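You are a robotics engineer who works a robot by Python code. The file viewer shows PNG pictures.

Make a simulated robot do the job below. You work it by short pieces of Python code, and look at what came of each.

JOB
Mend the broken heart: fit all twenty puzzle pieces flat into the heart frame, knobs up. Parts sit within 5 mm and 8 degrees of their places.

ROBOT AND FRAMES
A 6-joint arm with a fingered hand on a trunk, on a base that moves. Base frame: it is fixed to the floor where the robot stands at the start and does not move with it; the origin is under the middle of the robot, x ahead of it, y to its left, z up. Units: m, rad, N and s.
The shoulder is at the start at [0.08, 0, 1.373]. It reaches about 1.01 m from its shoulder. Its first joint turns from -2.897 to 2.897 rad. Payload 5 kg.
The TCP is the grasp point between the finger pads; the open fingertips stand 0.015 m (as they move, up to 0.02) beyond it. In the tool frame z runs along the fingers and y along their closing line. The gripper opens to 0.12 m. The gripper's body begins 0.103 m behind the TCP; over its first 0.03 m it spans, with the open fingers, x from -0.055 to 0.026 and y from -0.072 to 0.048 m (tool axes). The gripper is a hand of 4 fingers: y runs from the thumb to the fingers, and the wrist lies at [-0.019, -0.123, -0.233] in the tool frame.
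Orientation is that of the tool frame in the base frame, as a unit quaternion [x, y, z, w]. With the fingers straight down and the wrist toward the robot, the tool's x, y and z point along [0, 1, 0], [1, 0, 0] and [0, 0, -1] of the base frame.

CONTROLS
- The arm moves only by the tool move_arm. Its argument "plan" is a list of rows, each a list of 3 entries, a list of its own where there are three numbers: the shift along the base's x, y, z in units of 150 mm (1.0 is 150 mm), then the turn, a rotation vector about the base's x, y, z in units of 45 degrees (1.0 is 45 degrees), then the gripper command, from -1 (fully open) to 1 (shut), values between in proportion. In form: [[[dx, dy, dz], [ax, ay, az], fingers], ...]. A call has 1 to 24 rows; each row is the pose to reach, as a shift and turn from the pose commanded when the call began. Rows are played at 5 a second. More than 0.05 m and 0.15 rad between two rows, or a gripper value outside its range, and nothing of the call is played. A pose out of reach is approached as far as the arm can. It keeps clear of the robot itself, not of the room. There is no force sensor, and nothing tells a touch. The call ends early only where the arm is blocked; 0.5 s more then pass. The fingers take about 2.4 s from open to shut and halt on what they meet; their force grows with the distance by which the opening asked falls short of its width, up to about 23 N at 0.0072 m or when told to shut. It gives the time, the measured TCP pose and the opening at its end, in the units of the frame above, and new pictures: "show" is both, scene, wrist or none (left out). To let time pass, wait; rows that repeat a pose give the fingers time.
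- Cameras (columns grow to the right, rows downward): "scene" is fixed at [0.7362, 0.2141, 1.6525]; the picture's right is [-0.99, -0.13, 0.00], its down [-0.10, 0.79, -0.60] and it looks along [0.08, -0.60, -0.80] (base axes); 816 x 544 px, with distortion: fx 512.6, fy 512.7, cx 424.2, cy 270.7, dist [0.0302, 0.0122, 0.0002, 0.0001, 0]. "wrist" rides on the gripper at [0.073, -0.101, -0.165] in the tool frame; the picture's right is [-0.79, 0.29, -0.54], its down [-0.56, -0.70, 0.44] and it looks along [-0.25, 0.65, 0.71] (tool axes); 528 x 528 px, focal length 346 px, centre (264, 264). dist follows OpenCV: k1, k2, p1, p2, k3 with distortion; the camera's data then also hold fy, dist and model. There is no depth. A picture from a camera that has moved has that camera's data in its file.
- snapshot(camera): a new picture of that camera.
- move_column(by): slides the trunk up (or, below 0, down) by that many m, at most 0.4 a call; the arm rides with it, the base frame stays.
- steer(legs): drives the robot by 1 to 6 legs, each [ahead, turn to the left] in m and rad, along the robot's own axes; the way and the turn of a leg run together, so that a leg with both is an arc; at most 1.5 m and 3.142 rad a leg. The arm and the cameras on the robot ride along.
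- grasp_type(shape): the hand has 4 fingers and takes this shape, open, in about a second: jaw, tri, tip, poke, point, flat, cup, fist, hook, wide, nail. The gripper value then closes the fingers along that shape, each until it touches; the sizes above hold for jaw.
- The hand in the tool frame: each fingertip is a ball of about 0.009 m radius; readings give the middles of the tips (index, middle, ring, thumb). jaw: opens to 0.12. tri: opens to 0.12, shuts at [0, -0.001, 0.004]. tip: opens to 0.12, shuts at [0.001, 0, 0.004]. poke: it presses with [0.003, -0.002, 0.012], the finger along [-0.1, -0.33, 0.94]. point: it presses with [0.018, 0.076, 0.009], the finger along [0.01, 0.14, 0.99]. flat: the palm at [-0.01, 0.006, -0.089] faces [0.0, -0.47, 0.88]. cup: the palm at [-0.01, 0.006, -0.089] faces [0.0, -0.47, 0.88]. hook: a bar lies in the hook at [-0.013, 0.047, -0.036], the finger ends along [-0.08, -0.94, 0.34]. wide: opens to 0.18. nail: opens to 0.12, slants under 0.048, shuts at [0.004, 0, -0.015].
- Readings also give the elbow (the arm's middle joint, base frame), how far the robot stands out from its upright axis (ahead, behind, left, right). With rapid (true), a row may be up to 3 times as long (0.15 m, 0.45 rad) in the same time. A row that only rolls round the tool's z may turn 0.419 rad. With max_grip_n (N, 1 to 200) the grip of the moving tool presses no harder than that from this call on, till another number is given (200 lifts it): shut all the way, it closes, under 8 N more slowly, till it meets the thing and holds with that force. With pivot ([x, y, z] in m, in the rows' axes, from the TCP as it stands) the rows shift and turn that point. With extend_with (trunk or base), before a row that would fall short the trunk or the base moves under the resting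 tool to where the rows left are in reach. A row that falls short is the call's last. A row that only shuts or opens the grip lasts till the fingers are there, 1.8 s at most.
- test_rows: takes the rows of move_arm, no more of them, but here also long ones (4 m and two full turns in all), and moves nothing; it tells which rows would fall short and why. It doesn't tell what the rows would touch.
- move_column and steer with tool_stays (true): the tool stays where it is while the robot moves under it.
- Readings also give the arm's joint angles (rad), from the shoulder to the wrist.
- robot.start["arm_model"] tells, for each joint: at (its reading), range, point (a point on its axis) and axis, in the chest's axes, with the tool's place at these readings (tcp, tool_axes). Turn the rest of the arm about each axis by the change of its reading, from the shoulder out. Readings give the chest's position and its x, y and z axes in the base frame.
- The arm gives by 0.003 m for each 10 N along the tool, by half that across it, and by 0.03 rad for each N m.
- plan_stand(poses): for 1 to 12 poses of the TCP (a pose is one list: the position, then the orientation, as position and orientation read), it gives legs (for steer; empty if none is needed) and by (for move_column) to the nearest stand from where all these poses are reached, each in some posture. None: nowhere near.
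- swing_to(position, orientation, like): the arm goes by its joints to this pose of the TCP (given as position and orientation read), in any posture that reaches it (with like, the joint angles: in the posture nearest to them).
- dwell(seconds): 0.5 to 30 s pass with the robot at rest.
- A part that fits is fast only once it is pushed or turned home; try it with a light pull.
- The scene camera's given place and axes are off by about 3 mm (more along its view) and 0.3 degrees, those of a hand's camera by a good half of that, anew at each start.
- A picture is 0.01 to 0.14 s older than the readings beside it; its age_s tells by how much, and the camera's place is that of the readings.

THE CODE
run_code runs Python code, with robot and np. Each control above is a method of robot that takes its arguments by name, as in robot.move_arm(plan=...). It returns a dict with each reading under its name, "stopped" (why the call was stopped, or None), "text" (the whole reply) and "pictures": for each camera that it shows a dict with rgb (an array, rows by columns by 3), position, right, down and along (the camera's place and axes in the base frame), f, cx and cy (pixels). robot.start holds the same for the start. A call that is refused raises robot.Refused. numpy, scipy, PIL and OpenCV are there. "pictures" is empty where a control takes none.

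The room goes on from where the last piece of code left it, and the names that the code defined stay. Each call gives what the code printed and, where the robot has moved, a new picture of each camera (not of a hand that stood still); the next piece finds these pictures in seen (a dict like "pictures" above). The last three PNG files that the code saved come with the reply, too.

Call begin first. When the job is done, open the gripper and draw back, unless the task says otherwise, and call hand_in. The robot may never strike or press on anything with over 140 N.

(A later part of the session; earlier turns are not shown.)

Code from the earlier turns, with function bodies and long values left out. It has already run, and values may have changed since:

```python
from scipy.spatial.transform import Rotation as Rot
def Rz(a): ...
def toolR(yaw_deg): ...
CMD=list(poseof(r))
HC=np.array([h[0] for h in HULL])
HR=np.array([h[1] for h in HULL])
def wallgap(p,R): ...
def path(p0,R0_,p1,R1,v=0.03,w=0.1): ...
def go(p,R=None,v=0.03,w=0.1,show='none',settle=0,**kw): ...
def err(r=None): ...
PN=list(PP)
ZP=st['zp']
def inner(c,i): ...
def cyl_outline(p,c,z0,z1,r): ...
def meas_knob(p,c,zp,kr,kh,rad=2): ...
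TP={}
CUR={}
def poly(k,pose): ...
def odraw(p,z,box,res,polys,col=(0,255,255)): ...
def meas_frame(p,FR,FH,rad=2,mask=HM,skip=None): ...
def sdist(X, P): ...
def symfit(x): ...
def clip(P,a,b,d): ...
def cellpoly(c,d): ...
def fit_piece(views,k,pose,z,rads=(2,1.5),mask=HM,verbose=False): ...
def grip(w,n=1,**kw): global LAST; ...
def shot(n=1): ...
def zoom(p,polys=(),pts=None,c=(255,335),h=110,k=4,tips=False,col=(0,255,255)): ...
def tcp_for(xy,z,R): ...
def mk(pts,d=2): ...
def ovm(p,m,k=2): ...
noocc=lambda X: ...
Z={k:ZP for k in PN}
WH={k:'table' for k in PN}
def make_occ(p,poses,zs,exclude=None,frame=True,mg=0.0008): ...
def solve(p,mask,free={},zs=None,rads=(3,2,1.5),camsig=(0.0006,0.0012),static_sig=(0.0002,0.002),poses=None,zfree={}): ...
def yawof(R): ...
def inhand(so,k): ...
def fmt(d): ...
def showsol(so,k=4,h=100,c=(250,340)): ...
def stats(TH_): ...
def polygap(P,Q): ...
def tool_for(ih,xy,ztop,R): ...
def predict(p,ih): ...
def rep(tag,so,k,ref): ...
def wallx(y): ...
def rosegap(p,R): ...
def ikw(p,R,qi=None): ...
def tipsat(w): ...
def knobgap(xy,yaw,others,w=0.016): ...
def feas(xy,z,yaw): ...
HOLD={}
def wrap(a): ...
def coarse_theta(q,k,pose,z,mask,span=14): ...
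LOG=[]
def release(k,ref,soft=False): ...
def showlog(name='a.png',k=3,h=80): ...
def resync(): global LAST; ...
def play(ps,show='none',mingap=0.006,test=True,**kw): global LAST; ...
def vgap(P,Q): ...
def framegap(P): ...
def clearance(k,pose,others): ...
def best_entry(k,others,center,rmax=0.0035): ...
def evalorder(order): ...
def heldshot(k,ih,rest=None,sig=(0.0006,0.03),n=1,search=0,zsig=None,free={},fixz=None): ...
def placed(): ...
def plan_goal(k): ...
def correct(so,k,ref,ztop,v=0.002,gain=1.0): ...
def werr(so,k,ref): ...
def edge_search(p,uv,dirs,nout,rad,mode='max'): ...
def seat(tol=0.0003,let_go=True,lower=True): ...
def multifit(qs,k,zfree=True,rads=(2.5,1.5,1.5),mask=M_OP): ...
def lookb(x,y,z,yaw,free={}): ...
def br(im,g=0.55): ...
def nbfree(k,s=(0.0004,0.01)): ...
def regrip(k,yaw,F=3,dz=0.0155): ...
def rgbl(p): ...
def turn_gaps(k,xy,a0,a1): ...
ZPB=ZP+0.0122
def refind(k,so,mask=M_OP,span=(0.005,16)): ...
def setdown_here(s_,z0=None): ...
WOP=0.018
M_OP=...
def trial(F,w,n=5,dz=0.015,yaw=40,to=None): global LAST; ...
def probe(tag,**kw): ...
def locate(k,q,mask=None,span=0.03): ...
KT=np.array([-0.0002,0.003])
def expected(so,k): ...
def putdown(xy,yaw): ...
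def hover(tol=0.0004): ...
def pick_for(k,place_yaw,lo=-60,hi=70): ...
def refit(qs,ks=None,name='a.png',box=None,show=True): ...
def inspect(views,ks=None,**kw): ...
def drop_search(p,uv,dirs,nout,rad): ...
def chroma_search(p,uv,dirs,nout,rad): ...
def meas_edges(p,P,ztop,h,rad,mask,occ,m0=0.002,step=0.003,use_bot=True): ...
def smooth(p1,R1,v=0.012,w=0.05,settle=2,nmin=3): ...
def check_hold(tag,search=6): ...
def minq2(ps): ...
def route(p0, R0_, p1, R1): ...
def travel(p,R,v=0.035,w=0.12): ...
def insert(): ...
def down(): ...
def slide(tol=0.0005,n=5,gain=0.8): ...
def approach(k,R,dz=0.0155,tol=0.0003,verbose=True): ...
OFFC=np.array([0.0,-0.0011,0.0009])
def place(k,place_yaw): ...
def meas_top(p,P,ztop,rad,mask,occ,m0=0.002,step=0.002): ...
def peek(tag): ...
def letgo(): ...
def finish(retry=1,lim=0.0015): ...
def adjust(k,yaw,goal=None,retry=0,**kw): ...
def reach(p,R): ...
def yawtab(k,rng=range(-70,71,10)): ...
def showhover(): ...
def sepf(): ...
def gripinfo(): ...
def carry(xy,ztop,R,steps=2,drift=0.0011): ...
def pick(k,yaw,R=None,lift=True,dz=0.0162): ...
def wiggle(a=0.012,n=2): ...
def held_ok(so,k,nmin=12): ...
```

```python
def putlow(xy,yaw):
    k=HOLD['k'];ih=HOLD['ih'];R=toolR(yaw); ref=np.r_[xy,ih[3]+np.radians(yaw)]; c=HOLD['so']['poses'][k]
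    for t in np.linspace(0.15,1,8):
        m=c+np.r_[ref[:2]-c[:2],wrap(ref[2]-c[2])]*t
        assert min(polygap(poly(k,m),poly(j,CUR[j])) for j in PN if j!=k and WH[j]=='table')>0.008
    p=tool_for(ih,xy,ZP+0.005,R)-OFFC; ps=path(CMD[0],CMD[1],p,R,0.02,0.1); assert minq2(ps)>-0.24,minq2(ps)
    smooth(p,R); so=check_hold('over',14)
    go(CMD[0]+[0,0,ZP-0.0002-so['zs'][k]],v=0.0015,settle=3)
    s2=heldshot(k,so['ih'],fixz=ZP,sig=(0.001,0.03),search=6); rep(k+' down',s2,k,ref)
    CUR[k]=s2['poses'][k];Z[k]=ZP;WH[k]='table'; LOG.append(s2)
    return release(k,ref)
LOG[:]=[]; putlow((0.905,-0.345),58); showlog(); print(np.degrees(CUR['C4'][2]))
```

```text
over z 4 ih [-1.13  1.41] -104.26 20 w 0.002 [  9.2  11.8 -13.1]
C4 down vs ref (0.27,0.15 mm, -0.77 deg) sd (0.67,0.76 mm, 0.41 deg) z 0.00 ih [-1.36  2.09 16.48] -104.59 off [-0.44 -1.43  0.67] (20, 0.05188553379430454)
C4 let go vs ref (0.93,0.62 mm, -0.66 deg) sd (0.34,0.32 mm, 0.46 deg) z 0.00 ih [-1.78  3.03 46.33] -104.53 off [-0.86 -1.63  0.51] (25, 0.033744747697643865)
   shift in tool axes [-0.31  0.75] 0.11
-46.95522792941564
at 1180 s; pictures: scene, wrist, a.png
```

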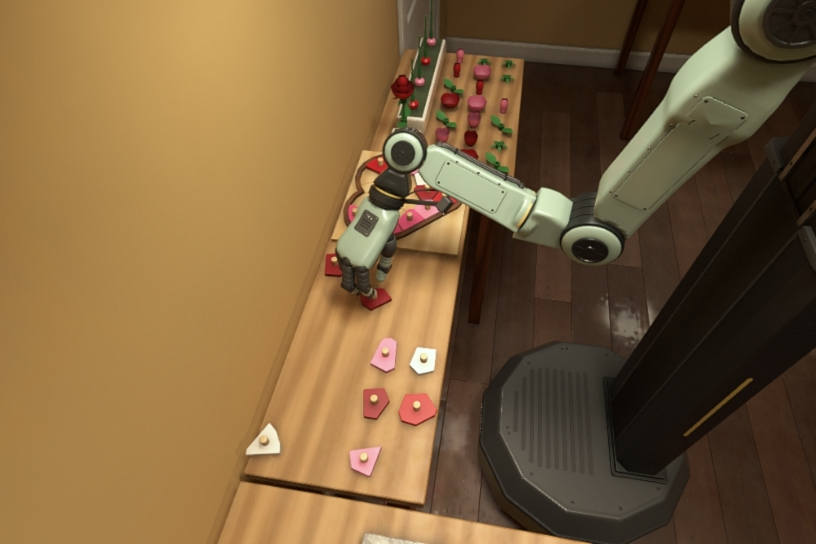

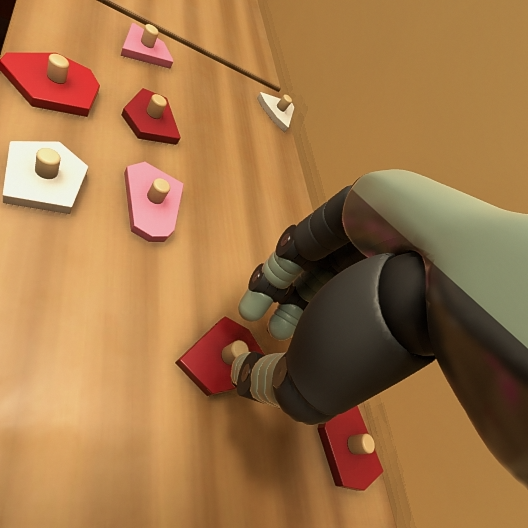

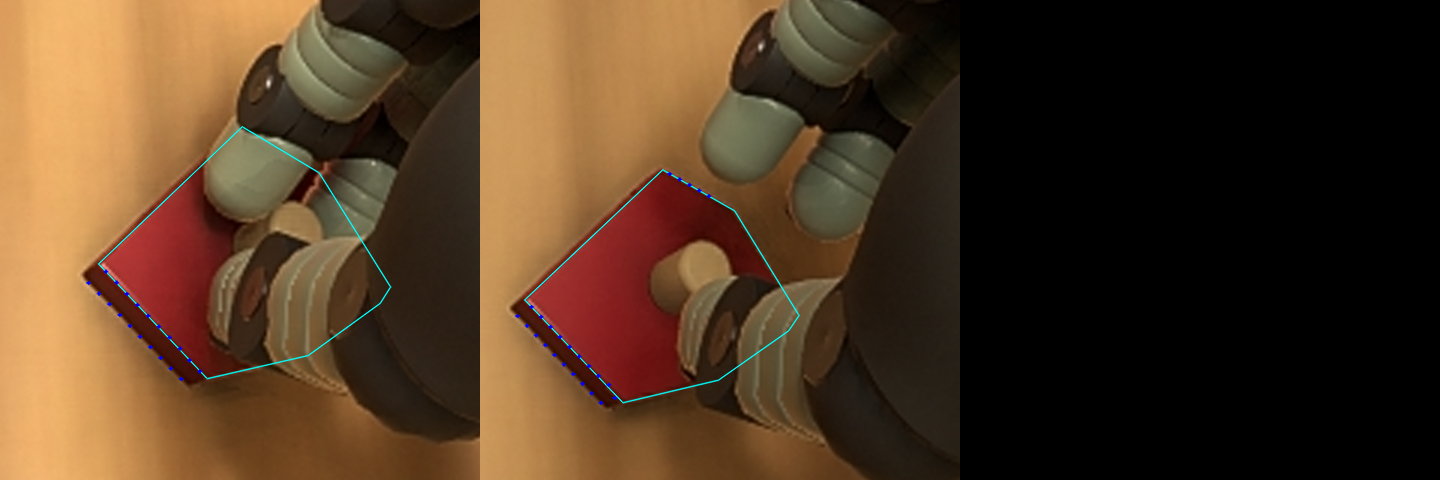

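```python
c=CUR['C4']; travel([c[0]+0.0,c[1]-0.025,0.885],toolR(0)); q=shot(2)
so=refind('C4',solve(q,M_OP,{'C4':(0.002,0.05)})); print(fmt(so['poses']['C4']-CUR['C4']),so['info']['C4'],fmt(so['sd']['C4'])); CUR['C4']=so['poses']['C4']
pick_for('C4',45,-68,72); print('drift %.2f'%(wiggle()*1e3)); showlog()
```

```text
(-0.14,0.69 mm, 0.35 deg) (66, 0.08488654008786153) (0.20,0.20 mm, 0.22 deg)
C4 pick yaw -2
C4 closed vs ref (-1.53,0.14 mm, 1.55 deg) sd (0.14,0.17 mm, 0.19 deg) z 0.00 ih [-0.23  1.47 16.64] -43.38 off [-0.17 -1.04  1.07] (47, 0.03163173075258329)
    before [-0.28  2.94 16.59] w 5.1 sep 23.9 tips [[12.3, 9.0, 4.4], [-11.3, 10.7, 5.2], [0.0, -14.1, 3.3]]
C4 lifted vs ref (-1.40,-0.18 mm, 3.84 deg) sd (0.14,0.17 mm, 0.21 deg) z 4.63 ih [-0.59  1.63 16.88] -41.12 off [-0.19 -1.02  0.94] (47, 0.06499260646526846)
   wiggle z 5 ih [-0.57  1.9 ] -41.63 47 w 0.0043 [  9.   10.1 -13.4]
   wiggle z 5 ih [-0.78  1.69] -39.35 46 w 0.003 [  8.6  10.8 -14.2]
drift 0.20
at 1195 s; pictures: scene, wrist, a.png
```

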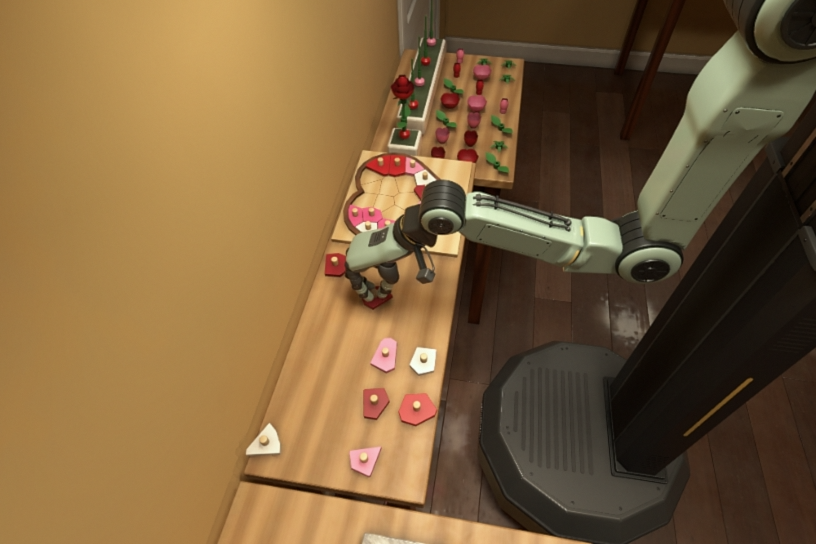

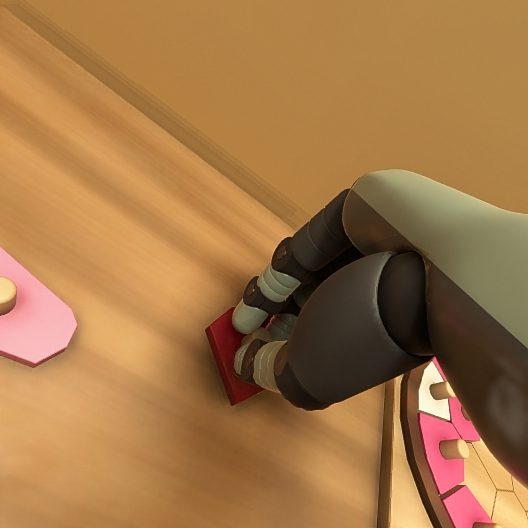

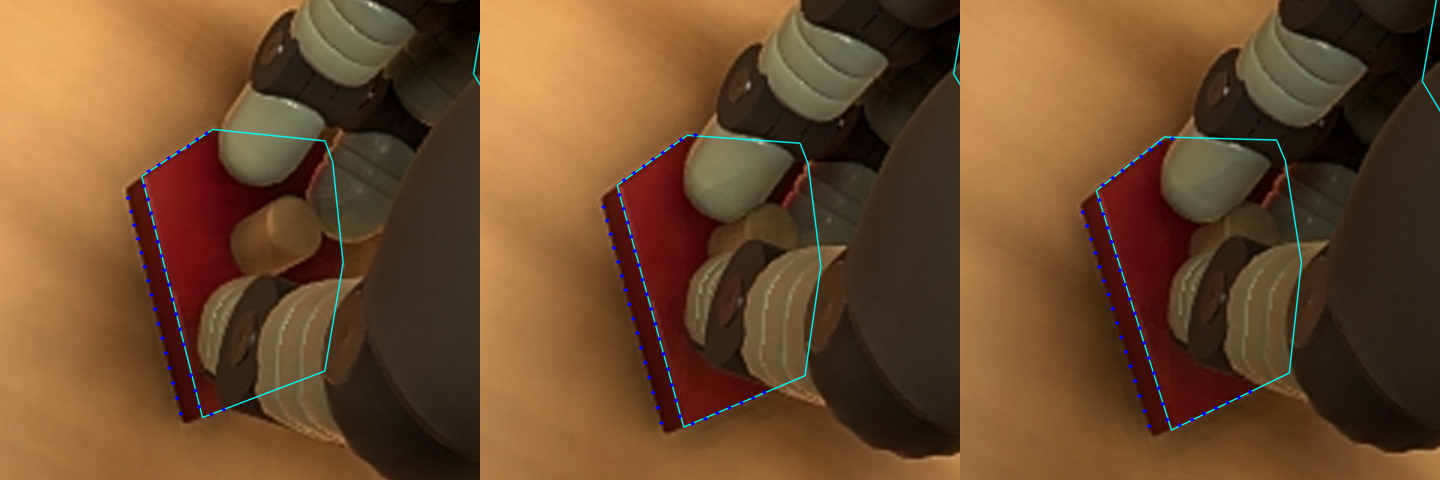

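```python
hover(); showhover()
```

```text
C4 cell 2 goal bias [0.25 0.5 ] gaps: frame 0.37 [1.46 0.96] entry [-3.  -1.8] clearance 1.69
place yaw 39.4 knob gap 15.9 wall gap 19.4
   lift z 25 ih [-0.86  1.97] -39.34 46 w 0.0024 [  8.6  10.8 -14.2]
   lift z 46 ih [-0.94  1.98] -39.51 46 w 0.0024 [  8.6  10.8 -14.2]
   over z 40 ih [-0.62  1.8 ] -39.39 35 w 0.0024 [  8.6  10.8 -14.2]
over vs ref (-0.73,-0.83 mm, -0.42 deg) sd (0.08,0.11 mm, 0.35 deg) z 39.69 ih [-0.62  1.8  17.33] -39.39 off [-0.48 -1.99  1.38] (35, 0.08482416745012315)
hover vs ref (0.24,-0.12 mm, -0.11 deg) sd (0.08,0.09 mm, 0.35 deg) z 22.25 ih [-0.72  1.76 17.33] -39.59 off [-0.25 -2.03  0.94] (35, 0.06178029366211545)
at 1206 s; pictures: scene, wrist, b.png
```

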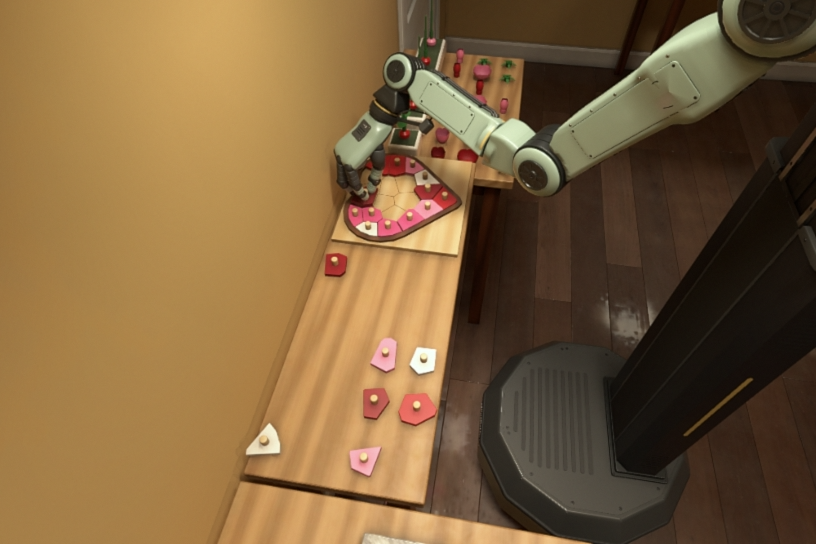

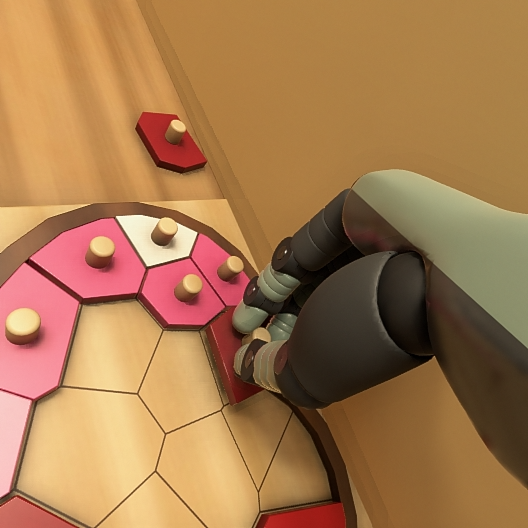

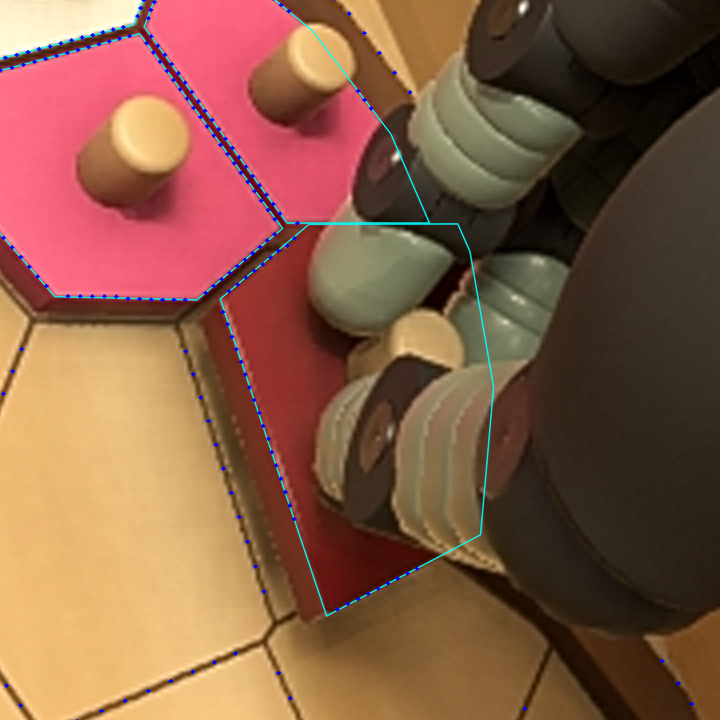

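```python
insert(); slide(); finish(); showlog()
```

```text
in vs ref (0.43,0.07 mm, 0.28 deg) sd (0.07,0.11 mm, 0.32 deg) z 14.91 ih [-0.55  1.83 17.35] -39.21 off [-0.01 -2.01  0.66] (38, 0.0711048202620356)
down vs ref (0.11,0.79 mm, -1.18 deg) sd (0.07,0.09 mm, 0.27 deg) z 12.20 ih [-0.61  1.5  17.19] -40.67 off [-0.11 -1.05  0.71] (42, 0.08839412951765463)
slide vs ref (-0.47,0.28 mm, -0.58 deg) sd (0.07,0.11 mm, 0.28 deg) z 12.20 ih [-0.33  1.79 17.18] -41.06 off [-0.46 -1.11  0.7 ] (41, 0.15852808183650524)
slide vs ref (-0.45,0.38 mm, -0.32 deg) sd (0.07,0.10 mm, 0.27 deg) z 12.20 ih [-0.15  1.95 17.06] -41.3 off [-0.81 -1.03  0.58] (42, 0.129646635050495)
slide vs ref (-0.43,0.39 mm, -0.26 deg) sd (0.07,0.10 mm, 0.28 deg) z 12.20 ih [-0.15  1.96 17.02] -41.23 off [-1.16 -0.72  0.54] (42, 0.12660500830480326)
slide vs ref (0.43,-0.80 mm, 0.20 deg) sd (0.07,0.09 mm, 0.26 deg) z 12.20 ih [-0.31  1.55 16.91] -41.28 off [-0.44 -1.22  0.43] (43, 0.07304114641910442)
slide vs ref (0.87,0.31 mm, 0.74 deg) sd (0.07,0.08 mm, 0.26 deg) z 12.20 ih [-0.48  2.11 17.77] -40.74 off [-0.2  -1.    1.29] (41, 0.06976498404925663)
let go vs ref (0.42,-0.00 mm, 0.70 deg) sd (0.07,0.08 mm, 0.23 deg) z 12.20 ih [-0.16  1.87 57.41] -40.77 off [-0.41 -1.33  0.93] (61, 0.073822897187663)
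   vs target (0.67,0.50 mm, 0.70 deg) frame gap 0.13 {'A1': '(-0.05,0.06 mm, 0.02 deg)', 'B2': '(-0.04,0.09 mm, -0.06 deg)'}
at 1218 s; pictures: scene, wrist, a.png
```

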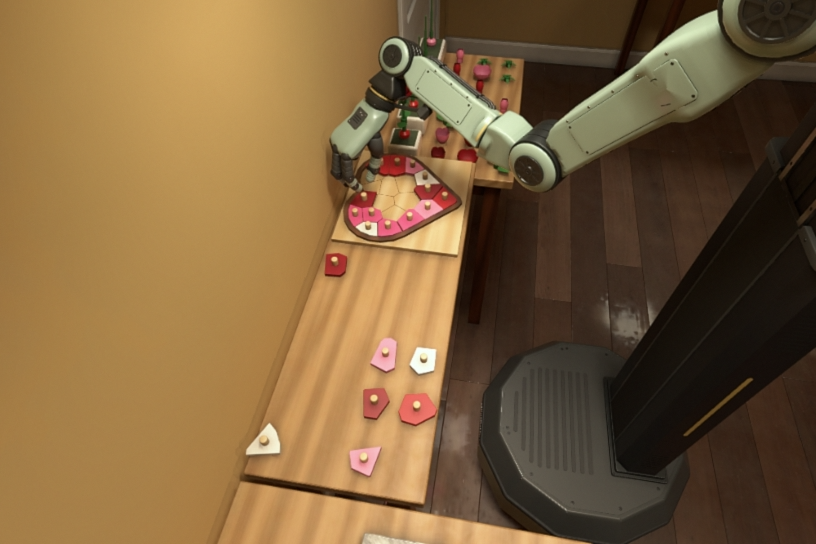

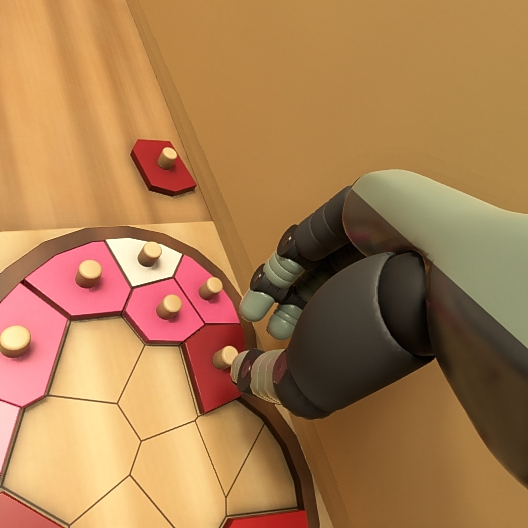

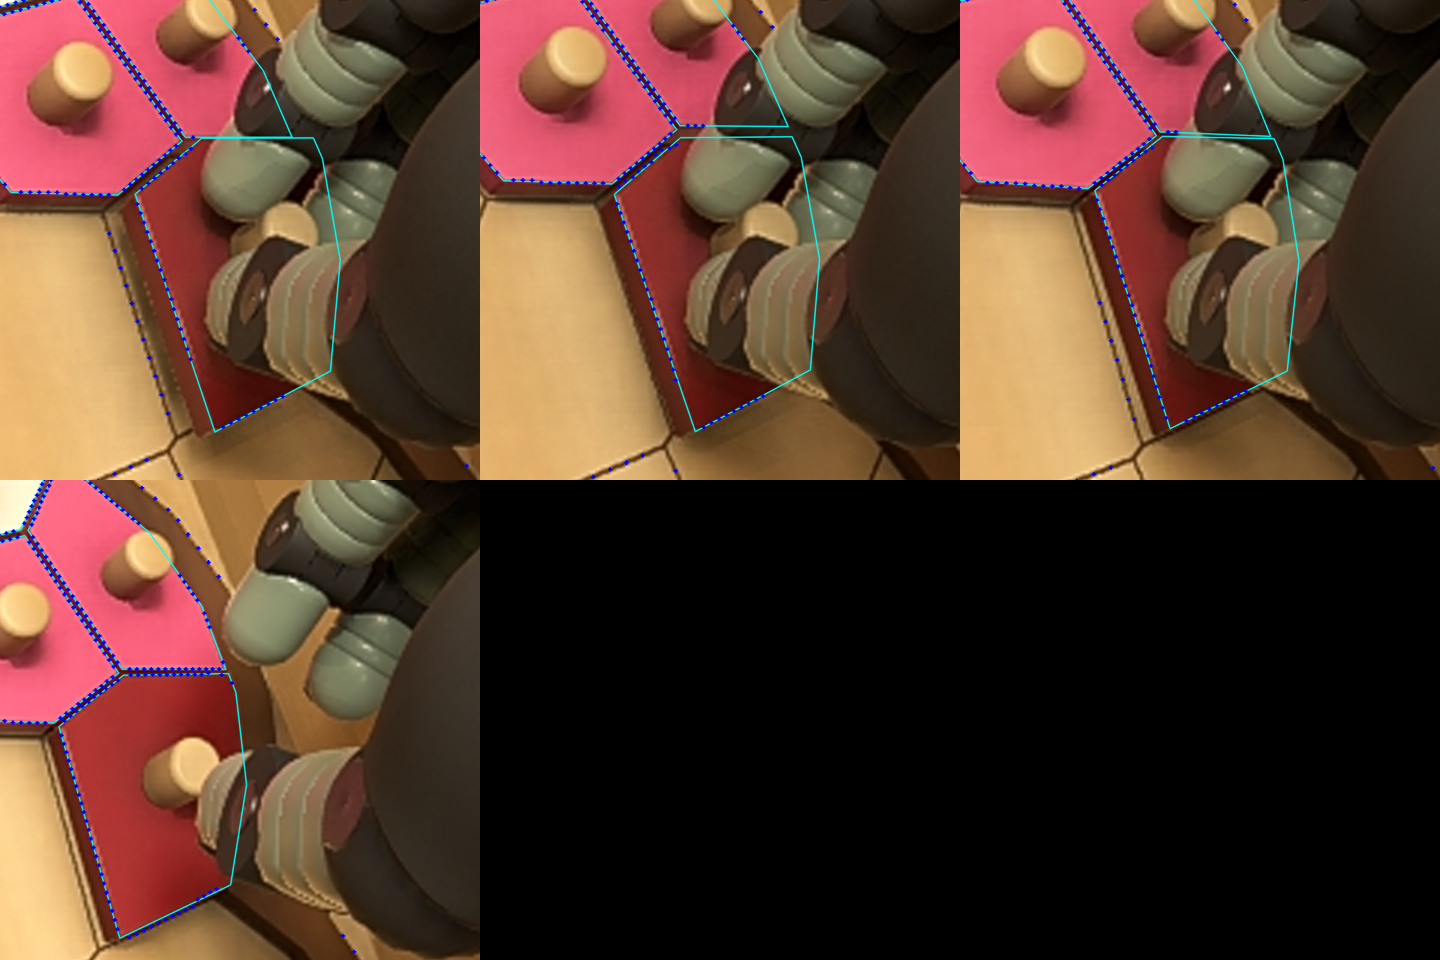

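```python
print(HC.shape,np.shape(HR))
c=CUR['A0']; print(c,wallx(c[1]))
def tiltR(yaw,t,ax=(0,1,0)): return Rot.from_rotvec(-np.radians(t)*np.array(ax)/np.linalg.norm(ax)).as_matrix()@toolR(yaw)
for yw in (-30,-40,-45,-50,-55,-60):
    row=[]
    for t in (0,3,5,7,10):
        R=tiltR(yw,t); p=np.r_[c[:2],ZP+0.0162]-R@np.r_[KT,0]; X=HC@R.T+p; g=wallx(X[:,1])-X[:,0]-HR; i=g.argmin()
        row.append('t%d: %.1f %s q2 %.2f'%(t,g[i]*1e3,np.round(HC[i]*1e3).astype(int),minq2([(p,R)])))
    print(yw,' | '.join(row))
```

```text
(12, 3) (12,)
[ 1.0278 -0.0385 -2.5201] 1.0747310458576846
-30 t0: -7.9 [ 12  45 -40] q2 0.63 | t3: -5.8 [ 12  45 -40] q2 0.60 | t5: -4.3 [ 12  45 -40] q2 0.58 | t7: -2.7 [ 12  45 -40] q2 0.57 | t10: -0.3 [ 12  45 -40] q2 0.54
-40 t0: -5.7 [ 12  45 -40] q2 0.72 | t3: -3.6 [ 12  45 -40] q2 0.68 | t5: -2.1 [ 12  45 -40] q2 0.66 | t7: -0.5 [ 12  45 -40] q2 0.64 | t10: 1.8 [ 12  45 -40] q2 0.61
-45 t0: -4.1 [ 12  45 -40] q2 0.77 | t3: -2.0 [ 12  45 -40] q2 0.73 | t5: -0.5 [ 12  45 -40] q2 0.71 | t7: 1.0 [ 12  45 -40] q2 0.68 | t10: 3.4 [ 12  45 -40] q2 0.65
-50 t0: -2.3 [ 12  45 -40] q2 0.83 | t3: -0.1 [ 12  45 -40] q2 0.79 | t5: 1.4 [ 12  45 -40] q2 0.76 | t7: 2.9 [ 12  45 -40] q2 0.73 | t10: 5.2 [ 12  45 -40] q2 0.70
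-55 t0: -0.1 [ 12  45 -40] q2 0.96 | t3: 2.0 [ 12  45 -40] q2 0.86 | t5: 3.5 [ 12  45 -40] q2 0.82 | t7: 5.0 [ 12  45 -40] q2 0.79 | t10: 7.4 [ 12  45 -40] q2 0.76
-60 t0: 2.3 [ 12  45 -40] q2 -9.00 | t3: 4.5 [ 12  45 -40] q2 -9.00 | t5: 5.9 [ 12  45 -40] q2 0.95 | t7: 7.4 [ 12  45 -40] q2 0.88 | t10: 9.7 [ 12  45 -40] q2 0.82
at 1218 s; pictures: none, as the robot has not moved
```

```python
print(np.round(np.c_[HC,HR]*1e3))
for yw in (-60,-64,-68,-72,-76):
    row=[]
    for t in (5,7,9,12,15):
        R=tiltR(yw,t); p=np.r_[c[:2],ZP+0.017]-R@np.r_[KT,0]; X=HC@R.T+p; g=wallx(X[:,1])-X[:,0]-HR; i=g.argmin()
        tz=(np.array([[0.012,0.011,0.0045],[-0.0113,0.011,0.0045],[0,-0.0115,0.004]])@R.T+p)[:,2]-ZP
        row.append('t%d: %.1f #%d q2 %.2f %s'%(t,g[i]*1e3,i,minq2([(p,R)]),np.round(tz*1e3,1)))
    print(yw,' | '.join(row))
print(np.round(poly('A0',c),4))
```

```text
[[  11.   24.    4.   10.]
 [ -12.   24.    4.   10.]
 [   0.  -25.    3.   10.]
 [  12.   45.  -40.   12.]
 [ -13.   56.  -40.   12.]
 [ -40.   38.  -50.   12.]
 [  15.   30.  -85.   14.]
 [ -45.   25.  -90.   14.]
 [   0.  -50.  -90.   27.]
 [ -19.  -70. -160.   45.]
 [ -19. -123. -233.   70.]
 [  80. -112. -178.   30.]]
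-60 t5: 5.9 #3 q2 0.94 [13.8 12.  12.4] | t7: 7.4 #3 q2 0.88 [14.3 11.8 12.2] | t9: 9.0 #3 q2 0.84 [14.8 11.7 11.9] | t12: 11.3 #3 q2 0.79 [15.6 11.4 11.6] | t15: 13.7 #3 q2 0.76 [16.4 11.2 11.3]
-64 t5: 8.0 #3 q2 -9.00 [13.8 12.  12.5] | t7: 9.5 #3 q2 -9.00 [14.3 11.7 12.3] | t9: 11.1 #3 q2 0.95 [14.8 11.5 12.1] | t12: 13.4 #3 q2 0.86 [15.6 11.3 11.8] | t15: 15.8 #3 q2 0.81 [16.4 11.  11.5]
-68 t5: 5.7 #11 q2 -9.00 [13.8 11.9 12.6] | t7: 11.8 #3 q2 -9.00 [14.3 11.6 12.4] | t9: 13.3 #3 q2 -9.00 [14.8 11.4 12.2] | t12: 15.6 #3 q2 -9.00 [15.6 11.1 12. ] | t15: 17.7 #0 q2 0.89 [16.4 10.8 11.8]
-72 t5: -3.8 #11 q2 -9.00 [13.7 11.8 12.6] | t7: 2.6 #11 q2 -9.00 [14.2 11.5 12.5] | t9: 8.9 #11 q2 -9.00 [14.8 11.3 12.4] | t12: 18.0 #3 q2 -9.00 [15.5 10.9 12.2] | t15: 18.7 #0 q2 -9.00 [16.3 10.6 12. ]
-76 t5: -13.1 #11 q2 -9.00 [13.7 11.7 12.7] | t7: -6.7 #11 q2 -9.00 [14.2 11.5 12.6] | t9: -0.3 #11 q2 -9.00 [14.7 11.2 12.5] | t12: 9.3 #11 q2 -9.00 [15.5 10.8 12.4] | t15: 19.0 #11 q2 -9.00 [16.2 10.4 12.3]
[[ 1.032  -0.0707]
 [ 1.0544 -0.0239]
 [ 1.0527 -0.0157]
 [ 0.9997 -0.0249]
 [ 1.0036 -0.0387]
 [ 1.0172 -0.0589]]
at 1218 s; pictures: none, as the robot has not moved
```

```python
travel([0.96,-0.075,0.885],toolR(5)); q=shot(2)
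so=solve(q,M_OP,{'A0':(0.001,0.02)}); print(fmt(so['poses']['A0']-CUR['A0']),so['info']['A0']); CUR['A0']=so['poses']['A0']
RA=tiltR(-60,10); kt=RA@np.r_[KT,0]
p=np.r_[CUR['A0'][:2],ZP+0.036]-kt-OFFC
print(reach(p,RA)[:60],wallgap(p,RA))
travel(p+[-0.012,0,0],RA); q=shot(2); so=solve(q,M_OP,{'A0':(0.0005,0.01)}); rep('above',so,'A0',CUR['A0']); print(err())
```

```text
(0.60,0.11 mm, -0.21 deg) (42, 0.06736143052869112)
every row is in reach
fingertips at the last pose, as now be 0.009186177446284482
above vs ref (-0.17,0.14 mm, 0.00 deg) sd (0.31,0.26 mm, 0.20 deg) z -0.00 ih [ 5.3   5.79 37.7 ] -84.41 off [-0.75 -1.04  0.95] (47, 0.11106352612756665)
(array([ 0.8, -1. ,  1.9]), array([-0.4 ,  0.03, -0.15]))
at 1225 s; pictures: scene, wrist
```

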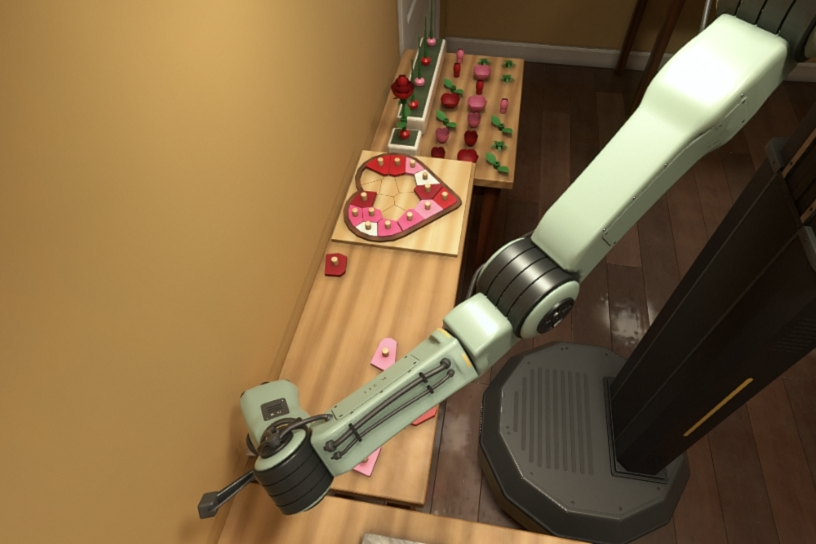

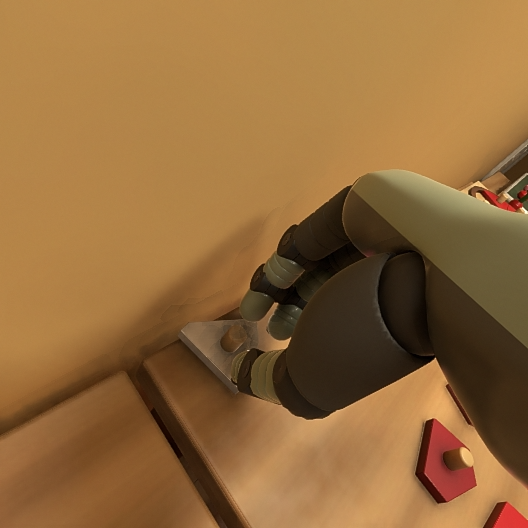

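```python
pick('A0',None,R=RA,lift=False,dz=0.0165); showlog(); print(err(), wallgap(*CMD))
```

```text
A0 closed vs ref (1.05,-0.64 mm, 4.27 deg) sd (0.41,0.31 mm, 0.23 deg) z 0.00 ih [-2.01  2.81 16.27] -80.26 off [-0.28 -0.98  0.71] (32, 0.029307239203097767)
    before [-2.91  1.83 16.21] w 9.8 sep 21.9 tips [[10.9, 12.1, 4.3], [-12.2, 10.7, 3.6], [0.7, -10.5, 2.1]]
(array([-0. , -0.5,  1.9]), array([-0.31,  0.17, -0.25])) 0.009323476113398909
at 1232 s; pictures: scene, wrist, a.png
```

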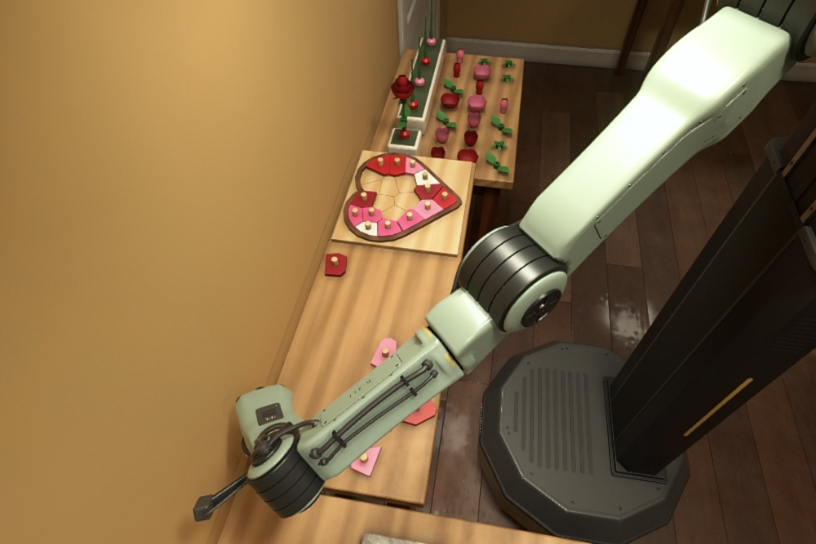

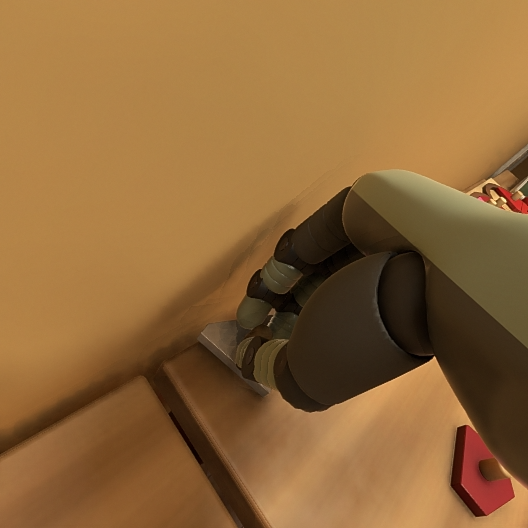

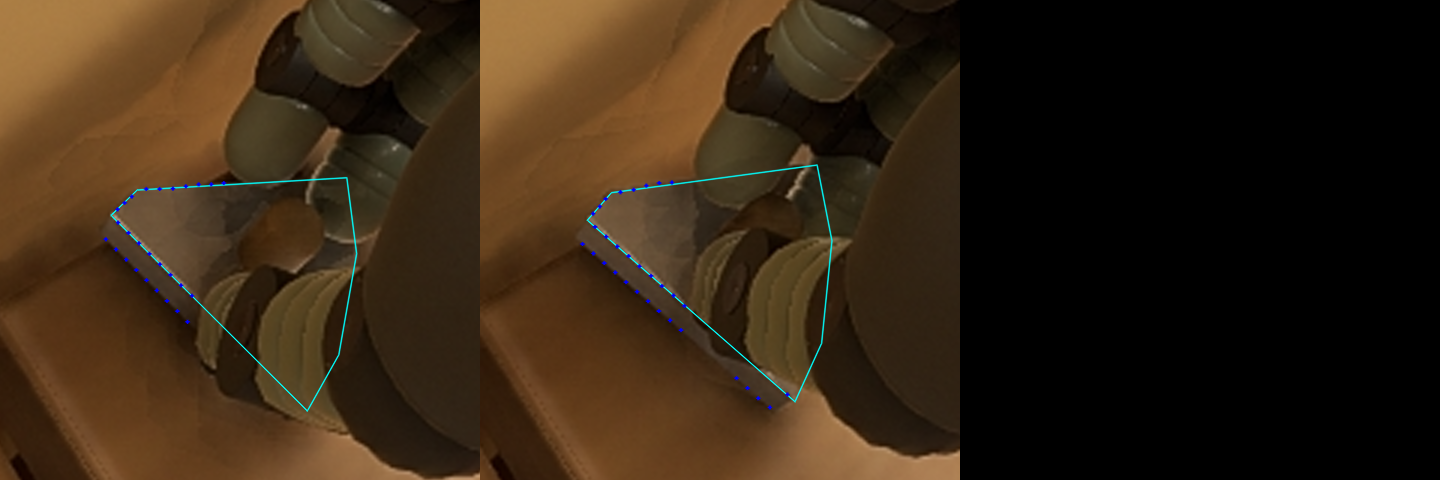

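```python
smooth(CMD[0]+[-0.012,-0.006,0.001],CMD[1],v=0.003); check_hold('drag')
smooth(np.r_[0.955,-0.10,CMD[0][2]+0.0015],CMD[1],v=0.007); so=check_hold('drag'); LOG[:]=[so]; showlog(); print(np.round(so['poses']['A0'],4))
```

```text
drag z 1 ih [-1.29  2.81] -81.18 33 w 0.0089 [ 12.5  12.  -10.9]
   drag z 3 ih [-1.23  2.08] -79.77 34 w 0.0073 [ 11.5  10.5 -11. ]
[ 0.9575 -0.1036 -2.4411]
at 1237 s; pictures: scene, wrist, a.png
```

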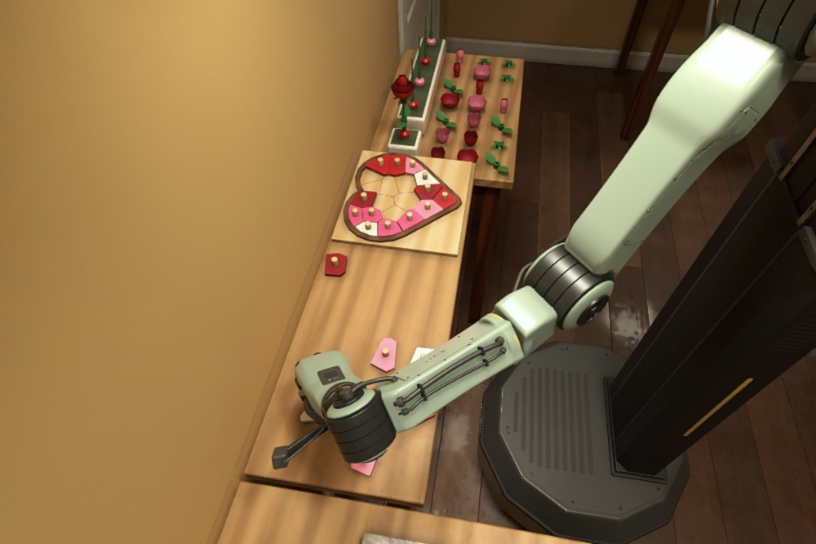

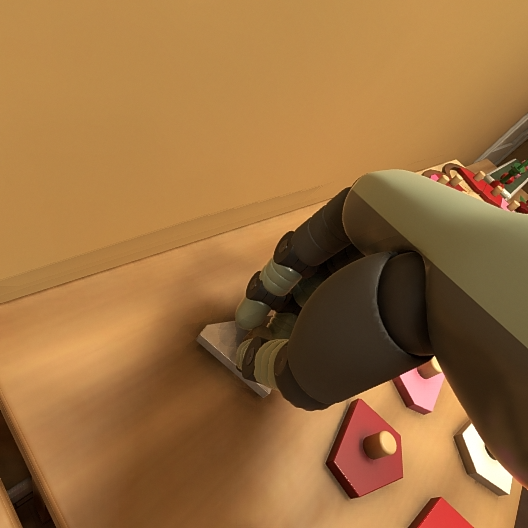

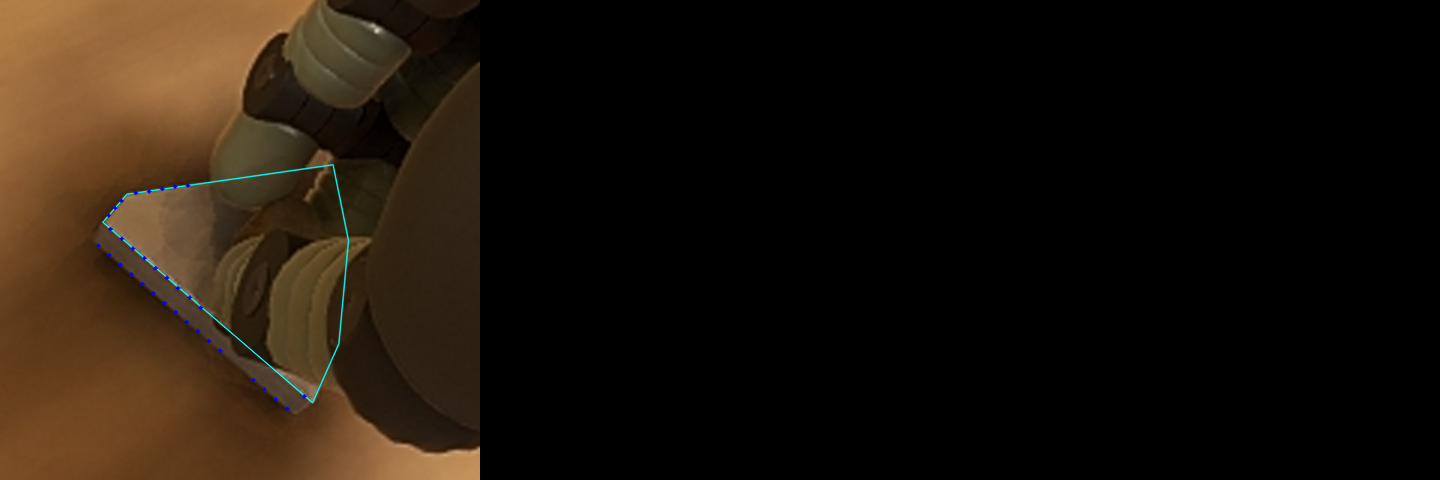

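```python
for yw in range(-60,71,10):
    R=toolR(yw); p=np.r_[TP['A0'][:2],ZPB+0.016]-R@np.r_[KT,0]
    print(yw,'knob %.1f wall %.1f rose %.1f'%(knobgap(TP['A0'][:2],yw,[CUR[j][:2] for j in placed()],WOP)*1e3,wallgap(p,R)*1e3,rosegap(p,R)*1e3))
k='A0'
R1=Rz(np.radians(120))@CMD[1]; p1=np.r_[0.95,-0.30,CMD[0][2]]
smooth(np.r_[0.955,-0.22,CMD[0][2]],Rz(np.radians(50))@CMD[1],v=0.01); check_hold('turn',10)
print(reach(p1,R1)[:50], wallgap(p1,R1))
smooth(p1,R1,v=0.01); so=check_hold('turn',10)
go(CMD[0]+[0,0,ZP-0.0002-so['zs'][k]],v=0.0015,settle=3)
s2=heldshot(k,so['ih'],fixz=ZP,sig=(0.001,0.03),search=6); CUR[k]=s2['poses'][k];Z[k]=ZP;WH[k]='table'; LOG[:]=[s2]
release(k,CUR[k]); showlog(); print(np.round(CUR[k][:2],4),np.degrees(CUR[k][2]))
```

```text
-60 knob 10.9 wall 29.3 rose 104.7
-50 knob 13.6 wall 24.7 rose 105.0
-40 knob 16.4 wall 21.2 rose 105.7
-30 knob 19.4 wall 19.0 rose 106.8
-20 knob 22.7 wall 15.4 rose 109.9
-10 knob 25.9 wall 11.1 rose 114.7
0 knob 23.6 wall 8.4 rose 113.8
10 knob 19.5 wall 7.3 rose 101.9
20 knob 15.2 wall 7.8 rose 91.0
30 knob 11.0 wall 10.0 rose 81.5
40 knob 7.4 wall 9.2 rose 74.1
50 knob 4.5 wall 8.9 rose 65.0
60 knob 3.1 wall 9.9 rose 59.4
70 knob 3.3 wall 10.4 rose 58.5
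   turn z 3 ih [-0.69  2.76] -83.3 36 w 0.0073 [ 11.2  10.5 -11. ]
every row is in reach
fingertips at the last pose, 0.04255259133326296
   turn z 3 ih [-0.55  2.6 ] -85.96 38 w 0.0073 [ 11.9  10.5 -10.8]
A0 let go vs ref (-0.26,-0.23 mm, 0.83 deg) sd (0.14,0.17 mm, 0.18 deg) z 0.00 ih [-4.64 -0.46 45.4 ] -80.38 off [-0.01 -1.02  0.97] (52, 0.04584547850303915)
   shift in tool axes [ 0.11 -0.33] 0.83
[ 0.95   -0.2966] -20.804948449257815
at 1252 s; pictures: scene, wrist, a.png
```

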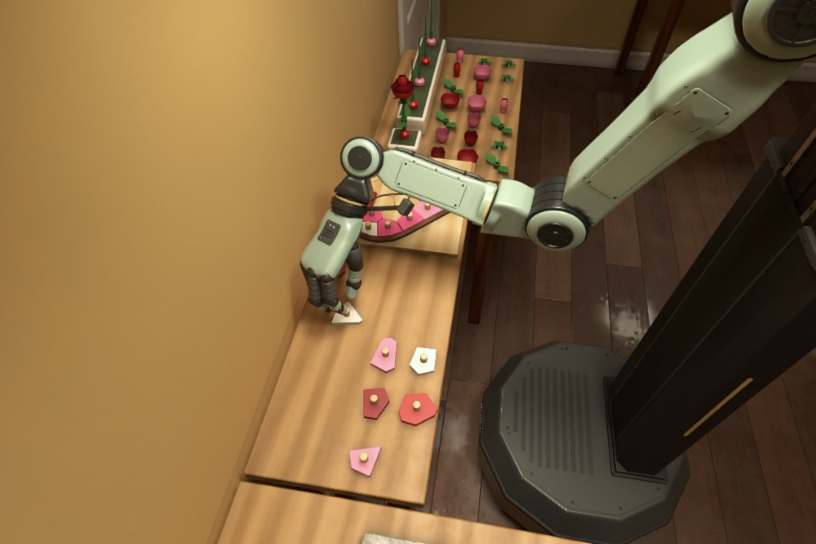

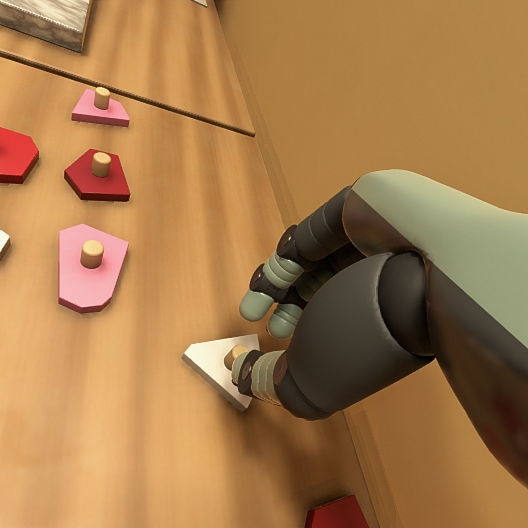

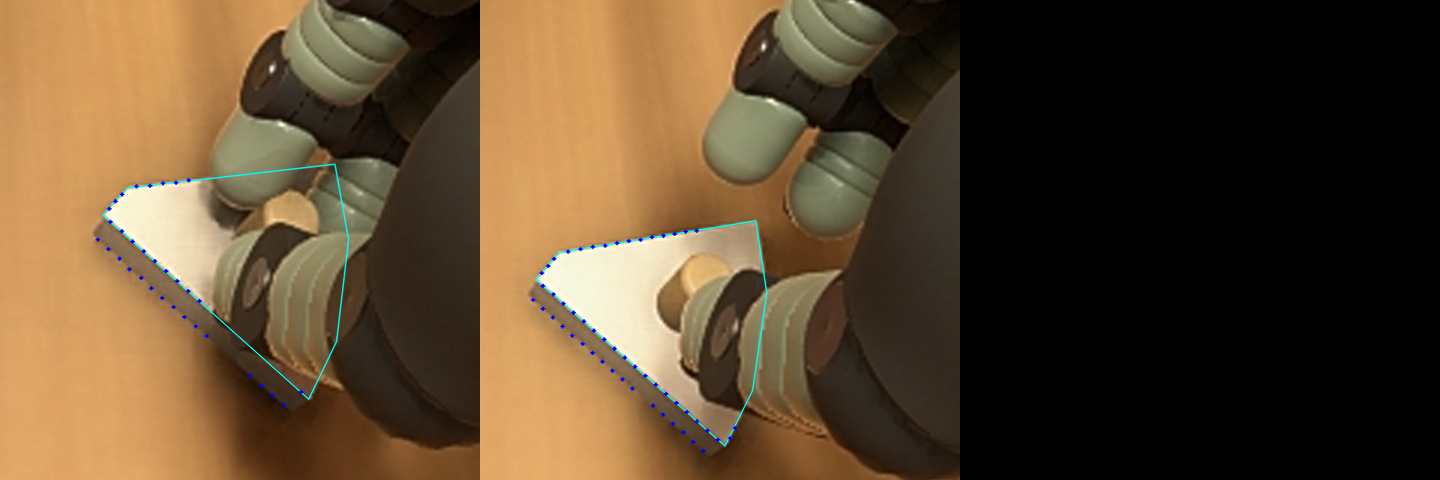

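```python
pick_for('A0',-23,-68,72); d=wiggle(); print('drift %.2f'%(d*1e3)); assert d<0.0008
hover(); showhover()
```

```text
A0 pick yaw -44
A0 closed vs ref (0.79,-0.30 mm, 0.13 deg) sd (0.57,0.60 mm, 0.22 deg) z 0.00 ih [-0.22  3.92 15.27] 23.17 off [-0.32 -0.55  0.18] (44, 0.09744452218935537)
    before [-0.56  2.94 15.88] w 6.5 sep 22.9 tips [[10.5, 12.1, 3.8], [-10.9, 12.0, 3.8], [0.5, -10.9, 2.6]]
A0 lifted vs ref (1.52,-0.67 mm, 1.86 deg) sd (0.52,0.55 mm, 0.21 deg) z 4.85 ih [ 0.42  3.85 15.05] 24.92 off [ 0.01 -1.42 -0.19] (43, 0.09100506022178839)
   wiggle z 5 ih [0.51 3.77] 25.03 42 w 0.0061 [ 11.1  12.  -10.9]
   wiggle z 5 ih [0.52 3.72] 25.11 42 w 0.0061 [ 11.1  12.  -10.9]
drift 0.17
A0 cell 19 goal bias [ 0.02 -0.65] gaps: frame 0.36 [0.99] entry [-2.2  2.7] clearance 2.19
place yaw -25.1 knob gap 20.6 wall gap 21.4
   lift z 26 ih [0.18 3.74] 23.93 44 w 0.0059 [ 12.1  11.2 -10.9]
   lift z 48 ih [-0.29  4.08] 27.12 39 w 0.0073 [ 11.2  11.2 -10.9]
   over z 39 ih [0.3  3.13] 29.75 29 w 0.006 [ 11.2  11.9 -11.3]
over vs ref (-0.37,0.93 mm, 4.28 deg) sd (0.09,0.09 mm, 0.20 deg) z 39.15 ih [ 0.3   3.13 14.7 ] 29.75 off [ 0.15 -1.07  0.84] (29, 0.03203495143247817)
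hover vs ref (-0.74,0.04 mm, 0.34 deg) sd (0.08,0.08 mm, 0.21 deg) z 22.32 ih [ 0.28  3.18 14.69] 29.84 off [-0.63 -1.02  0.45] (29, 0.029895156324500054)
hover vs ref (0.34,0.04 mm, -0.15 deg) sd (0.08,0.08 mm, 0.21 deg) z 23.24 ih [ 0.3   3.17 14.68] 29.84 off [-0.07 -0.99  0.98] (29, 0.020359954152859763)
at 1282 s; pictures: scene, wrist, b.png
```

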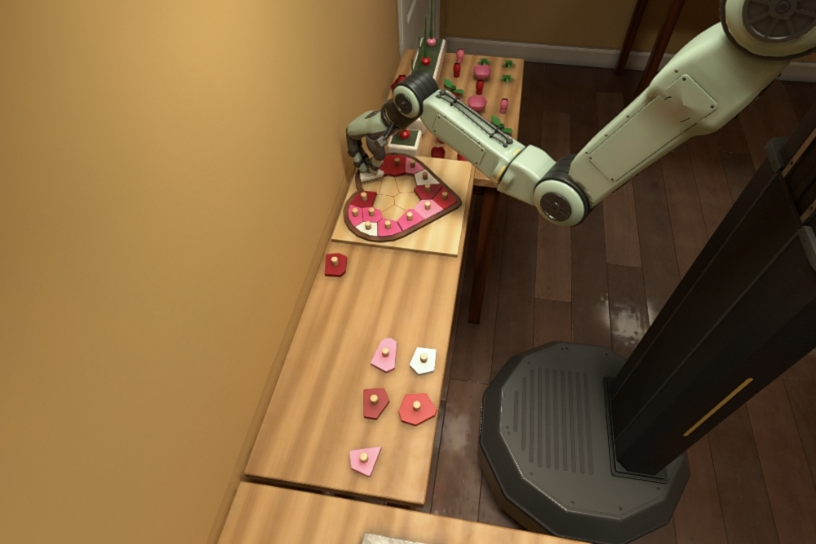

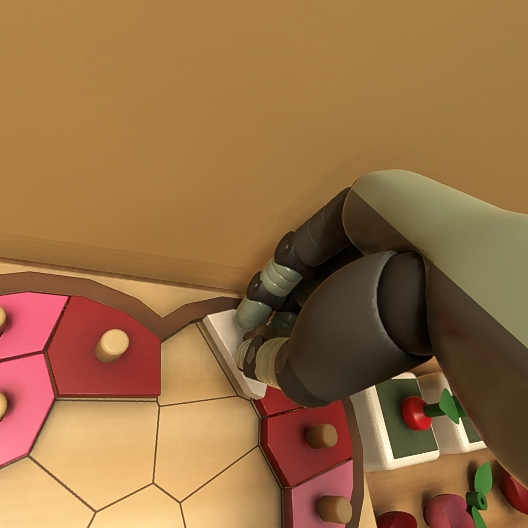

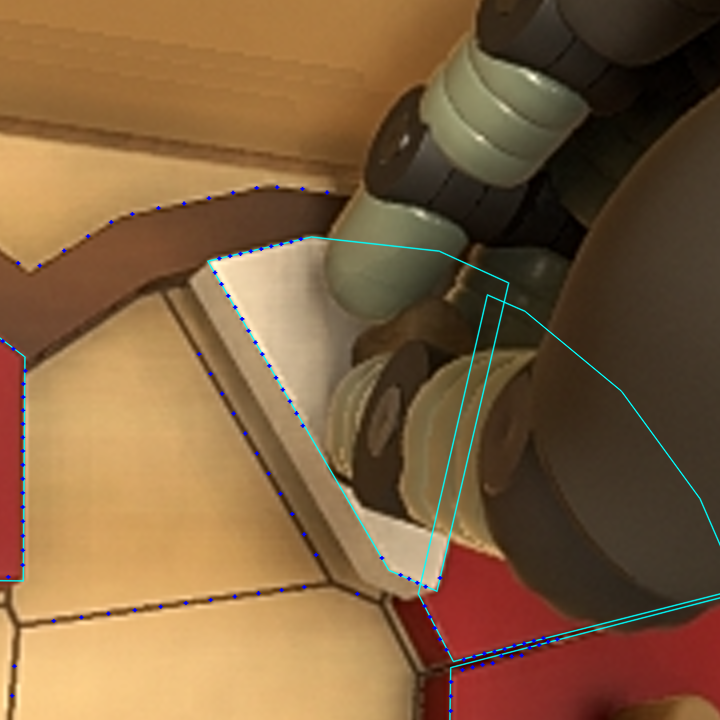

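```python
insert(); slide(); finish(); showlog()
```

```text
in vs ref (-0.18,0.24 mm, -0.11 deg) sd (0.08,0.08 mm, 0.20 deg) z 15.08 ih [ 0.55  2.82 14.68] 29.88 off [-0.41 -1.19  0.86] (31, 0.02955541983861408)
down vs ref (0.76,-0.61 mm, -1.12 deg) sd (0.09,0.09 mm, 0.21 deg) z 12.20 ih [ 0.25  3.68 15.71] 28.88 off [-0.08 -1.35  2.09] (30, 0.04256902876019031)
slide vs ref (-0.40,0.20 mm, -0.13 deg) sd (0.09,0.09 mm, 0.22 deg) z 12.20 ih [ 0.17  3.86 15.66] 29.02 off [-0.5  -1.09  1.31] (30, 0.03907674686130406)
let go vs ref (-0.51,0.18 mm, 0.15 deg) sd (0.07,0.08 mm, 0.18 deg) z 12.20 ih [-0.23  2.65 55.39] 29.29 off [ 0.44 -1.31  1.06] (56, 0.027776287835242882)
   vs target (-0.49,-0.47 mm, 0.15 deg) frame gap 0.85 {'A2': '(-0.14,-0.03 mm, 0.03 deg)'}
at 1290 s; pictures: scene, wrist, a.png
```

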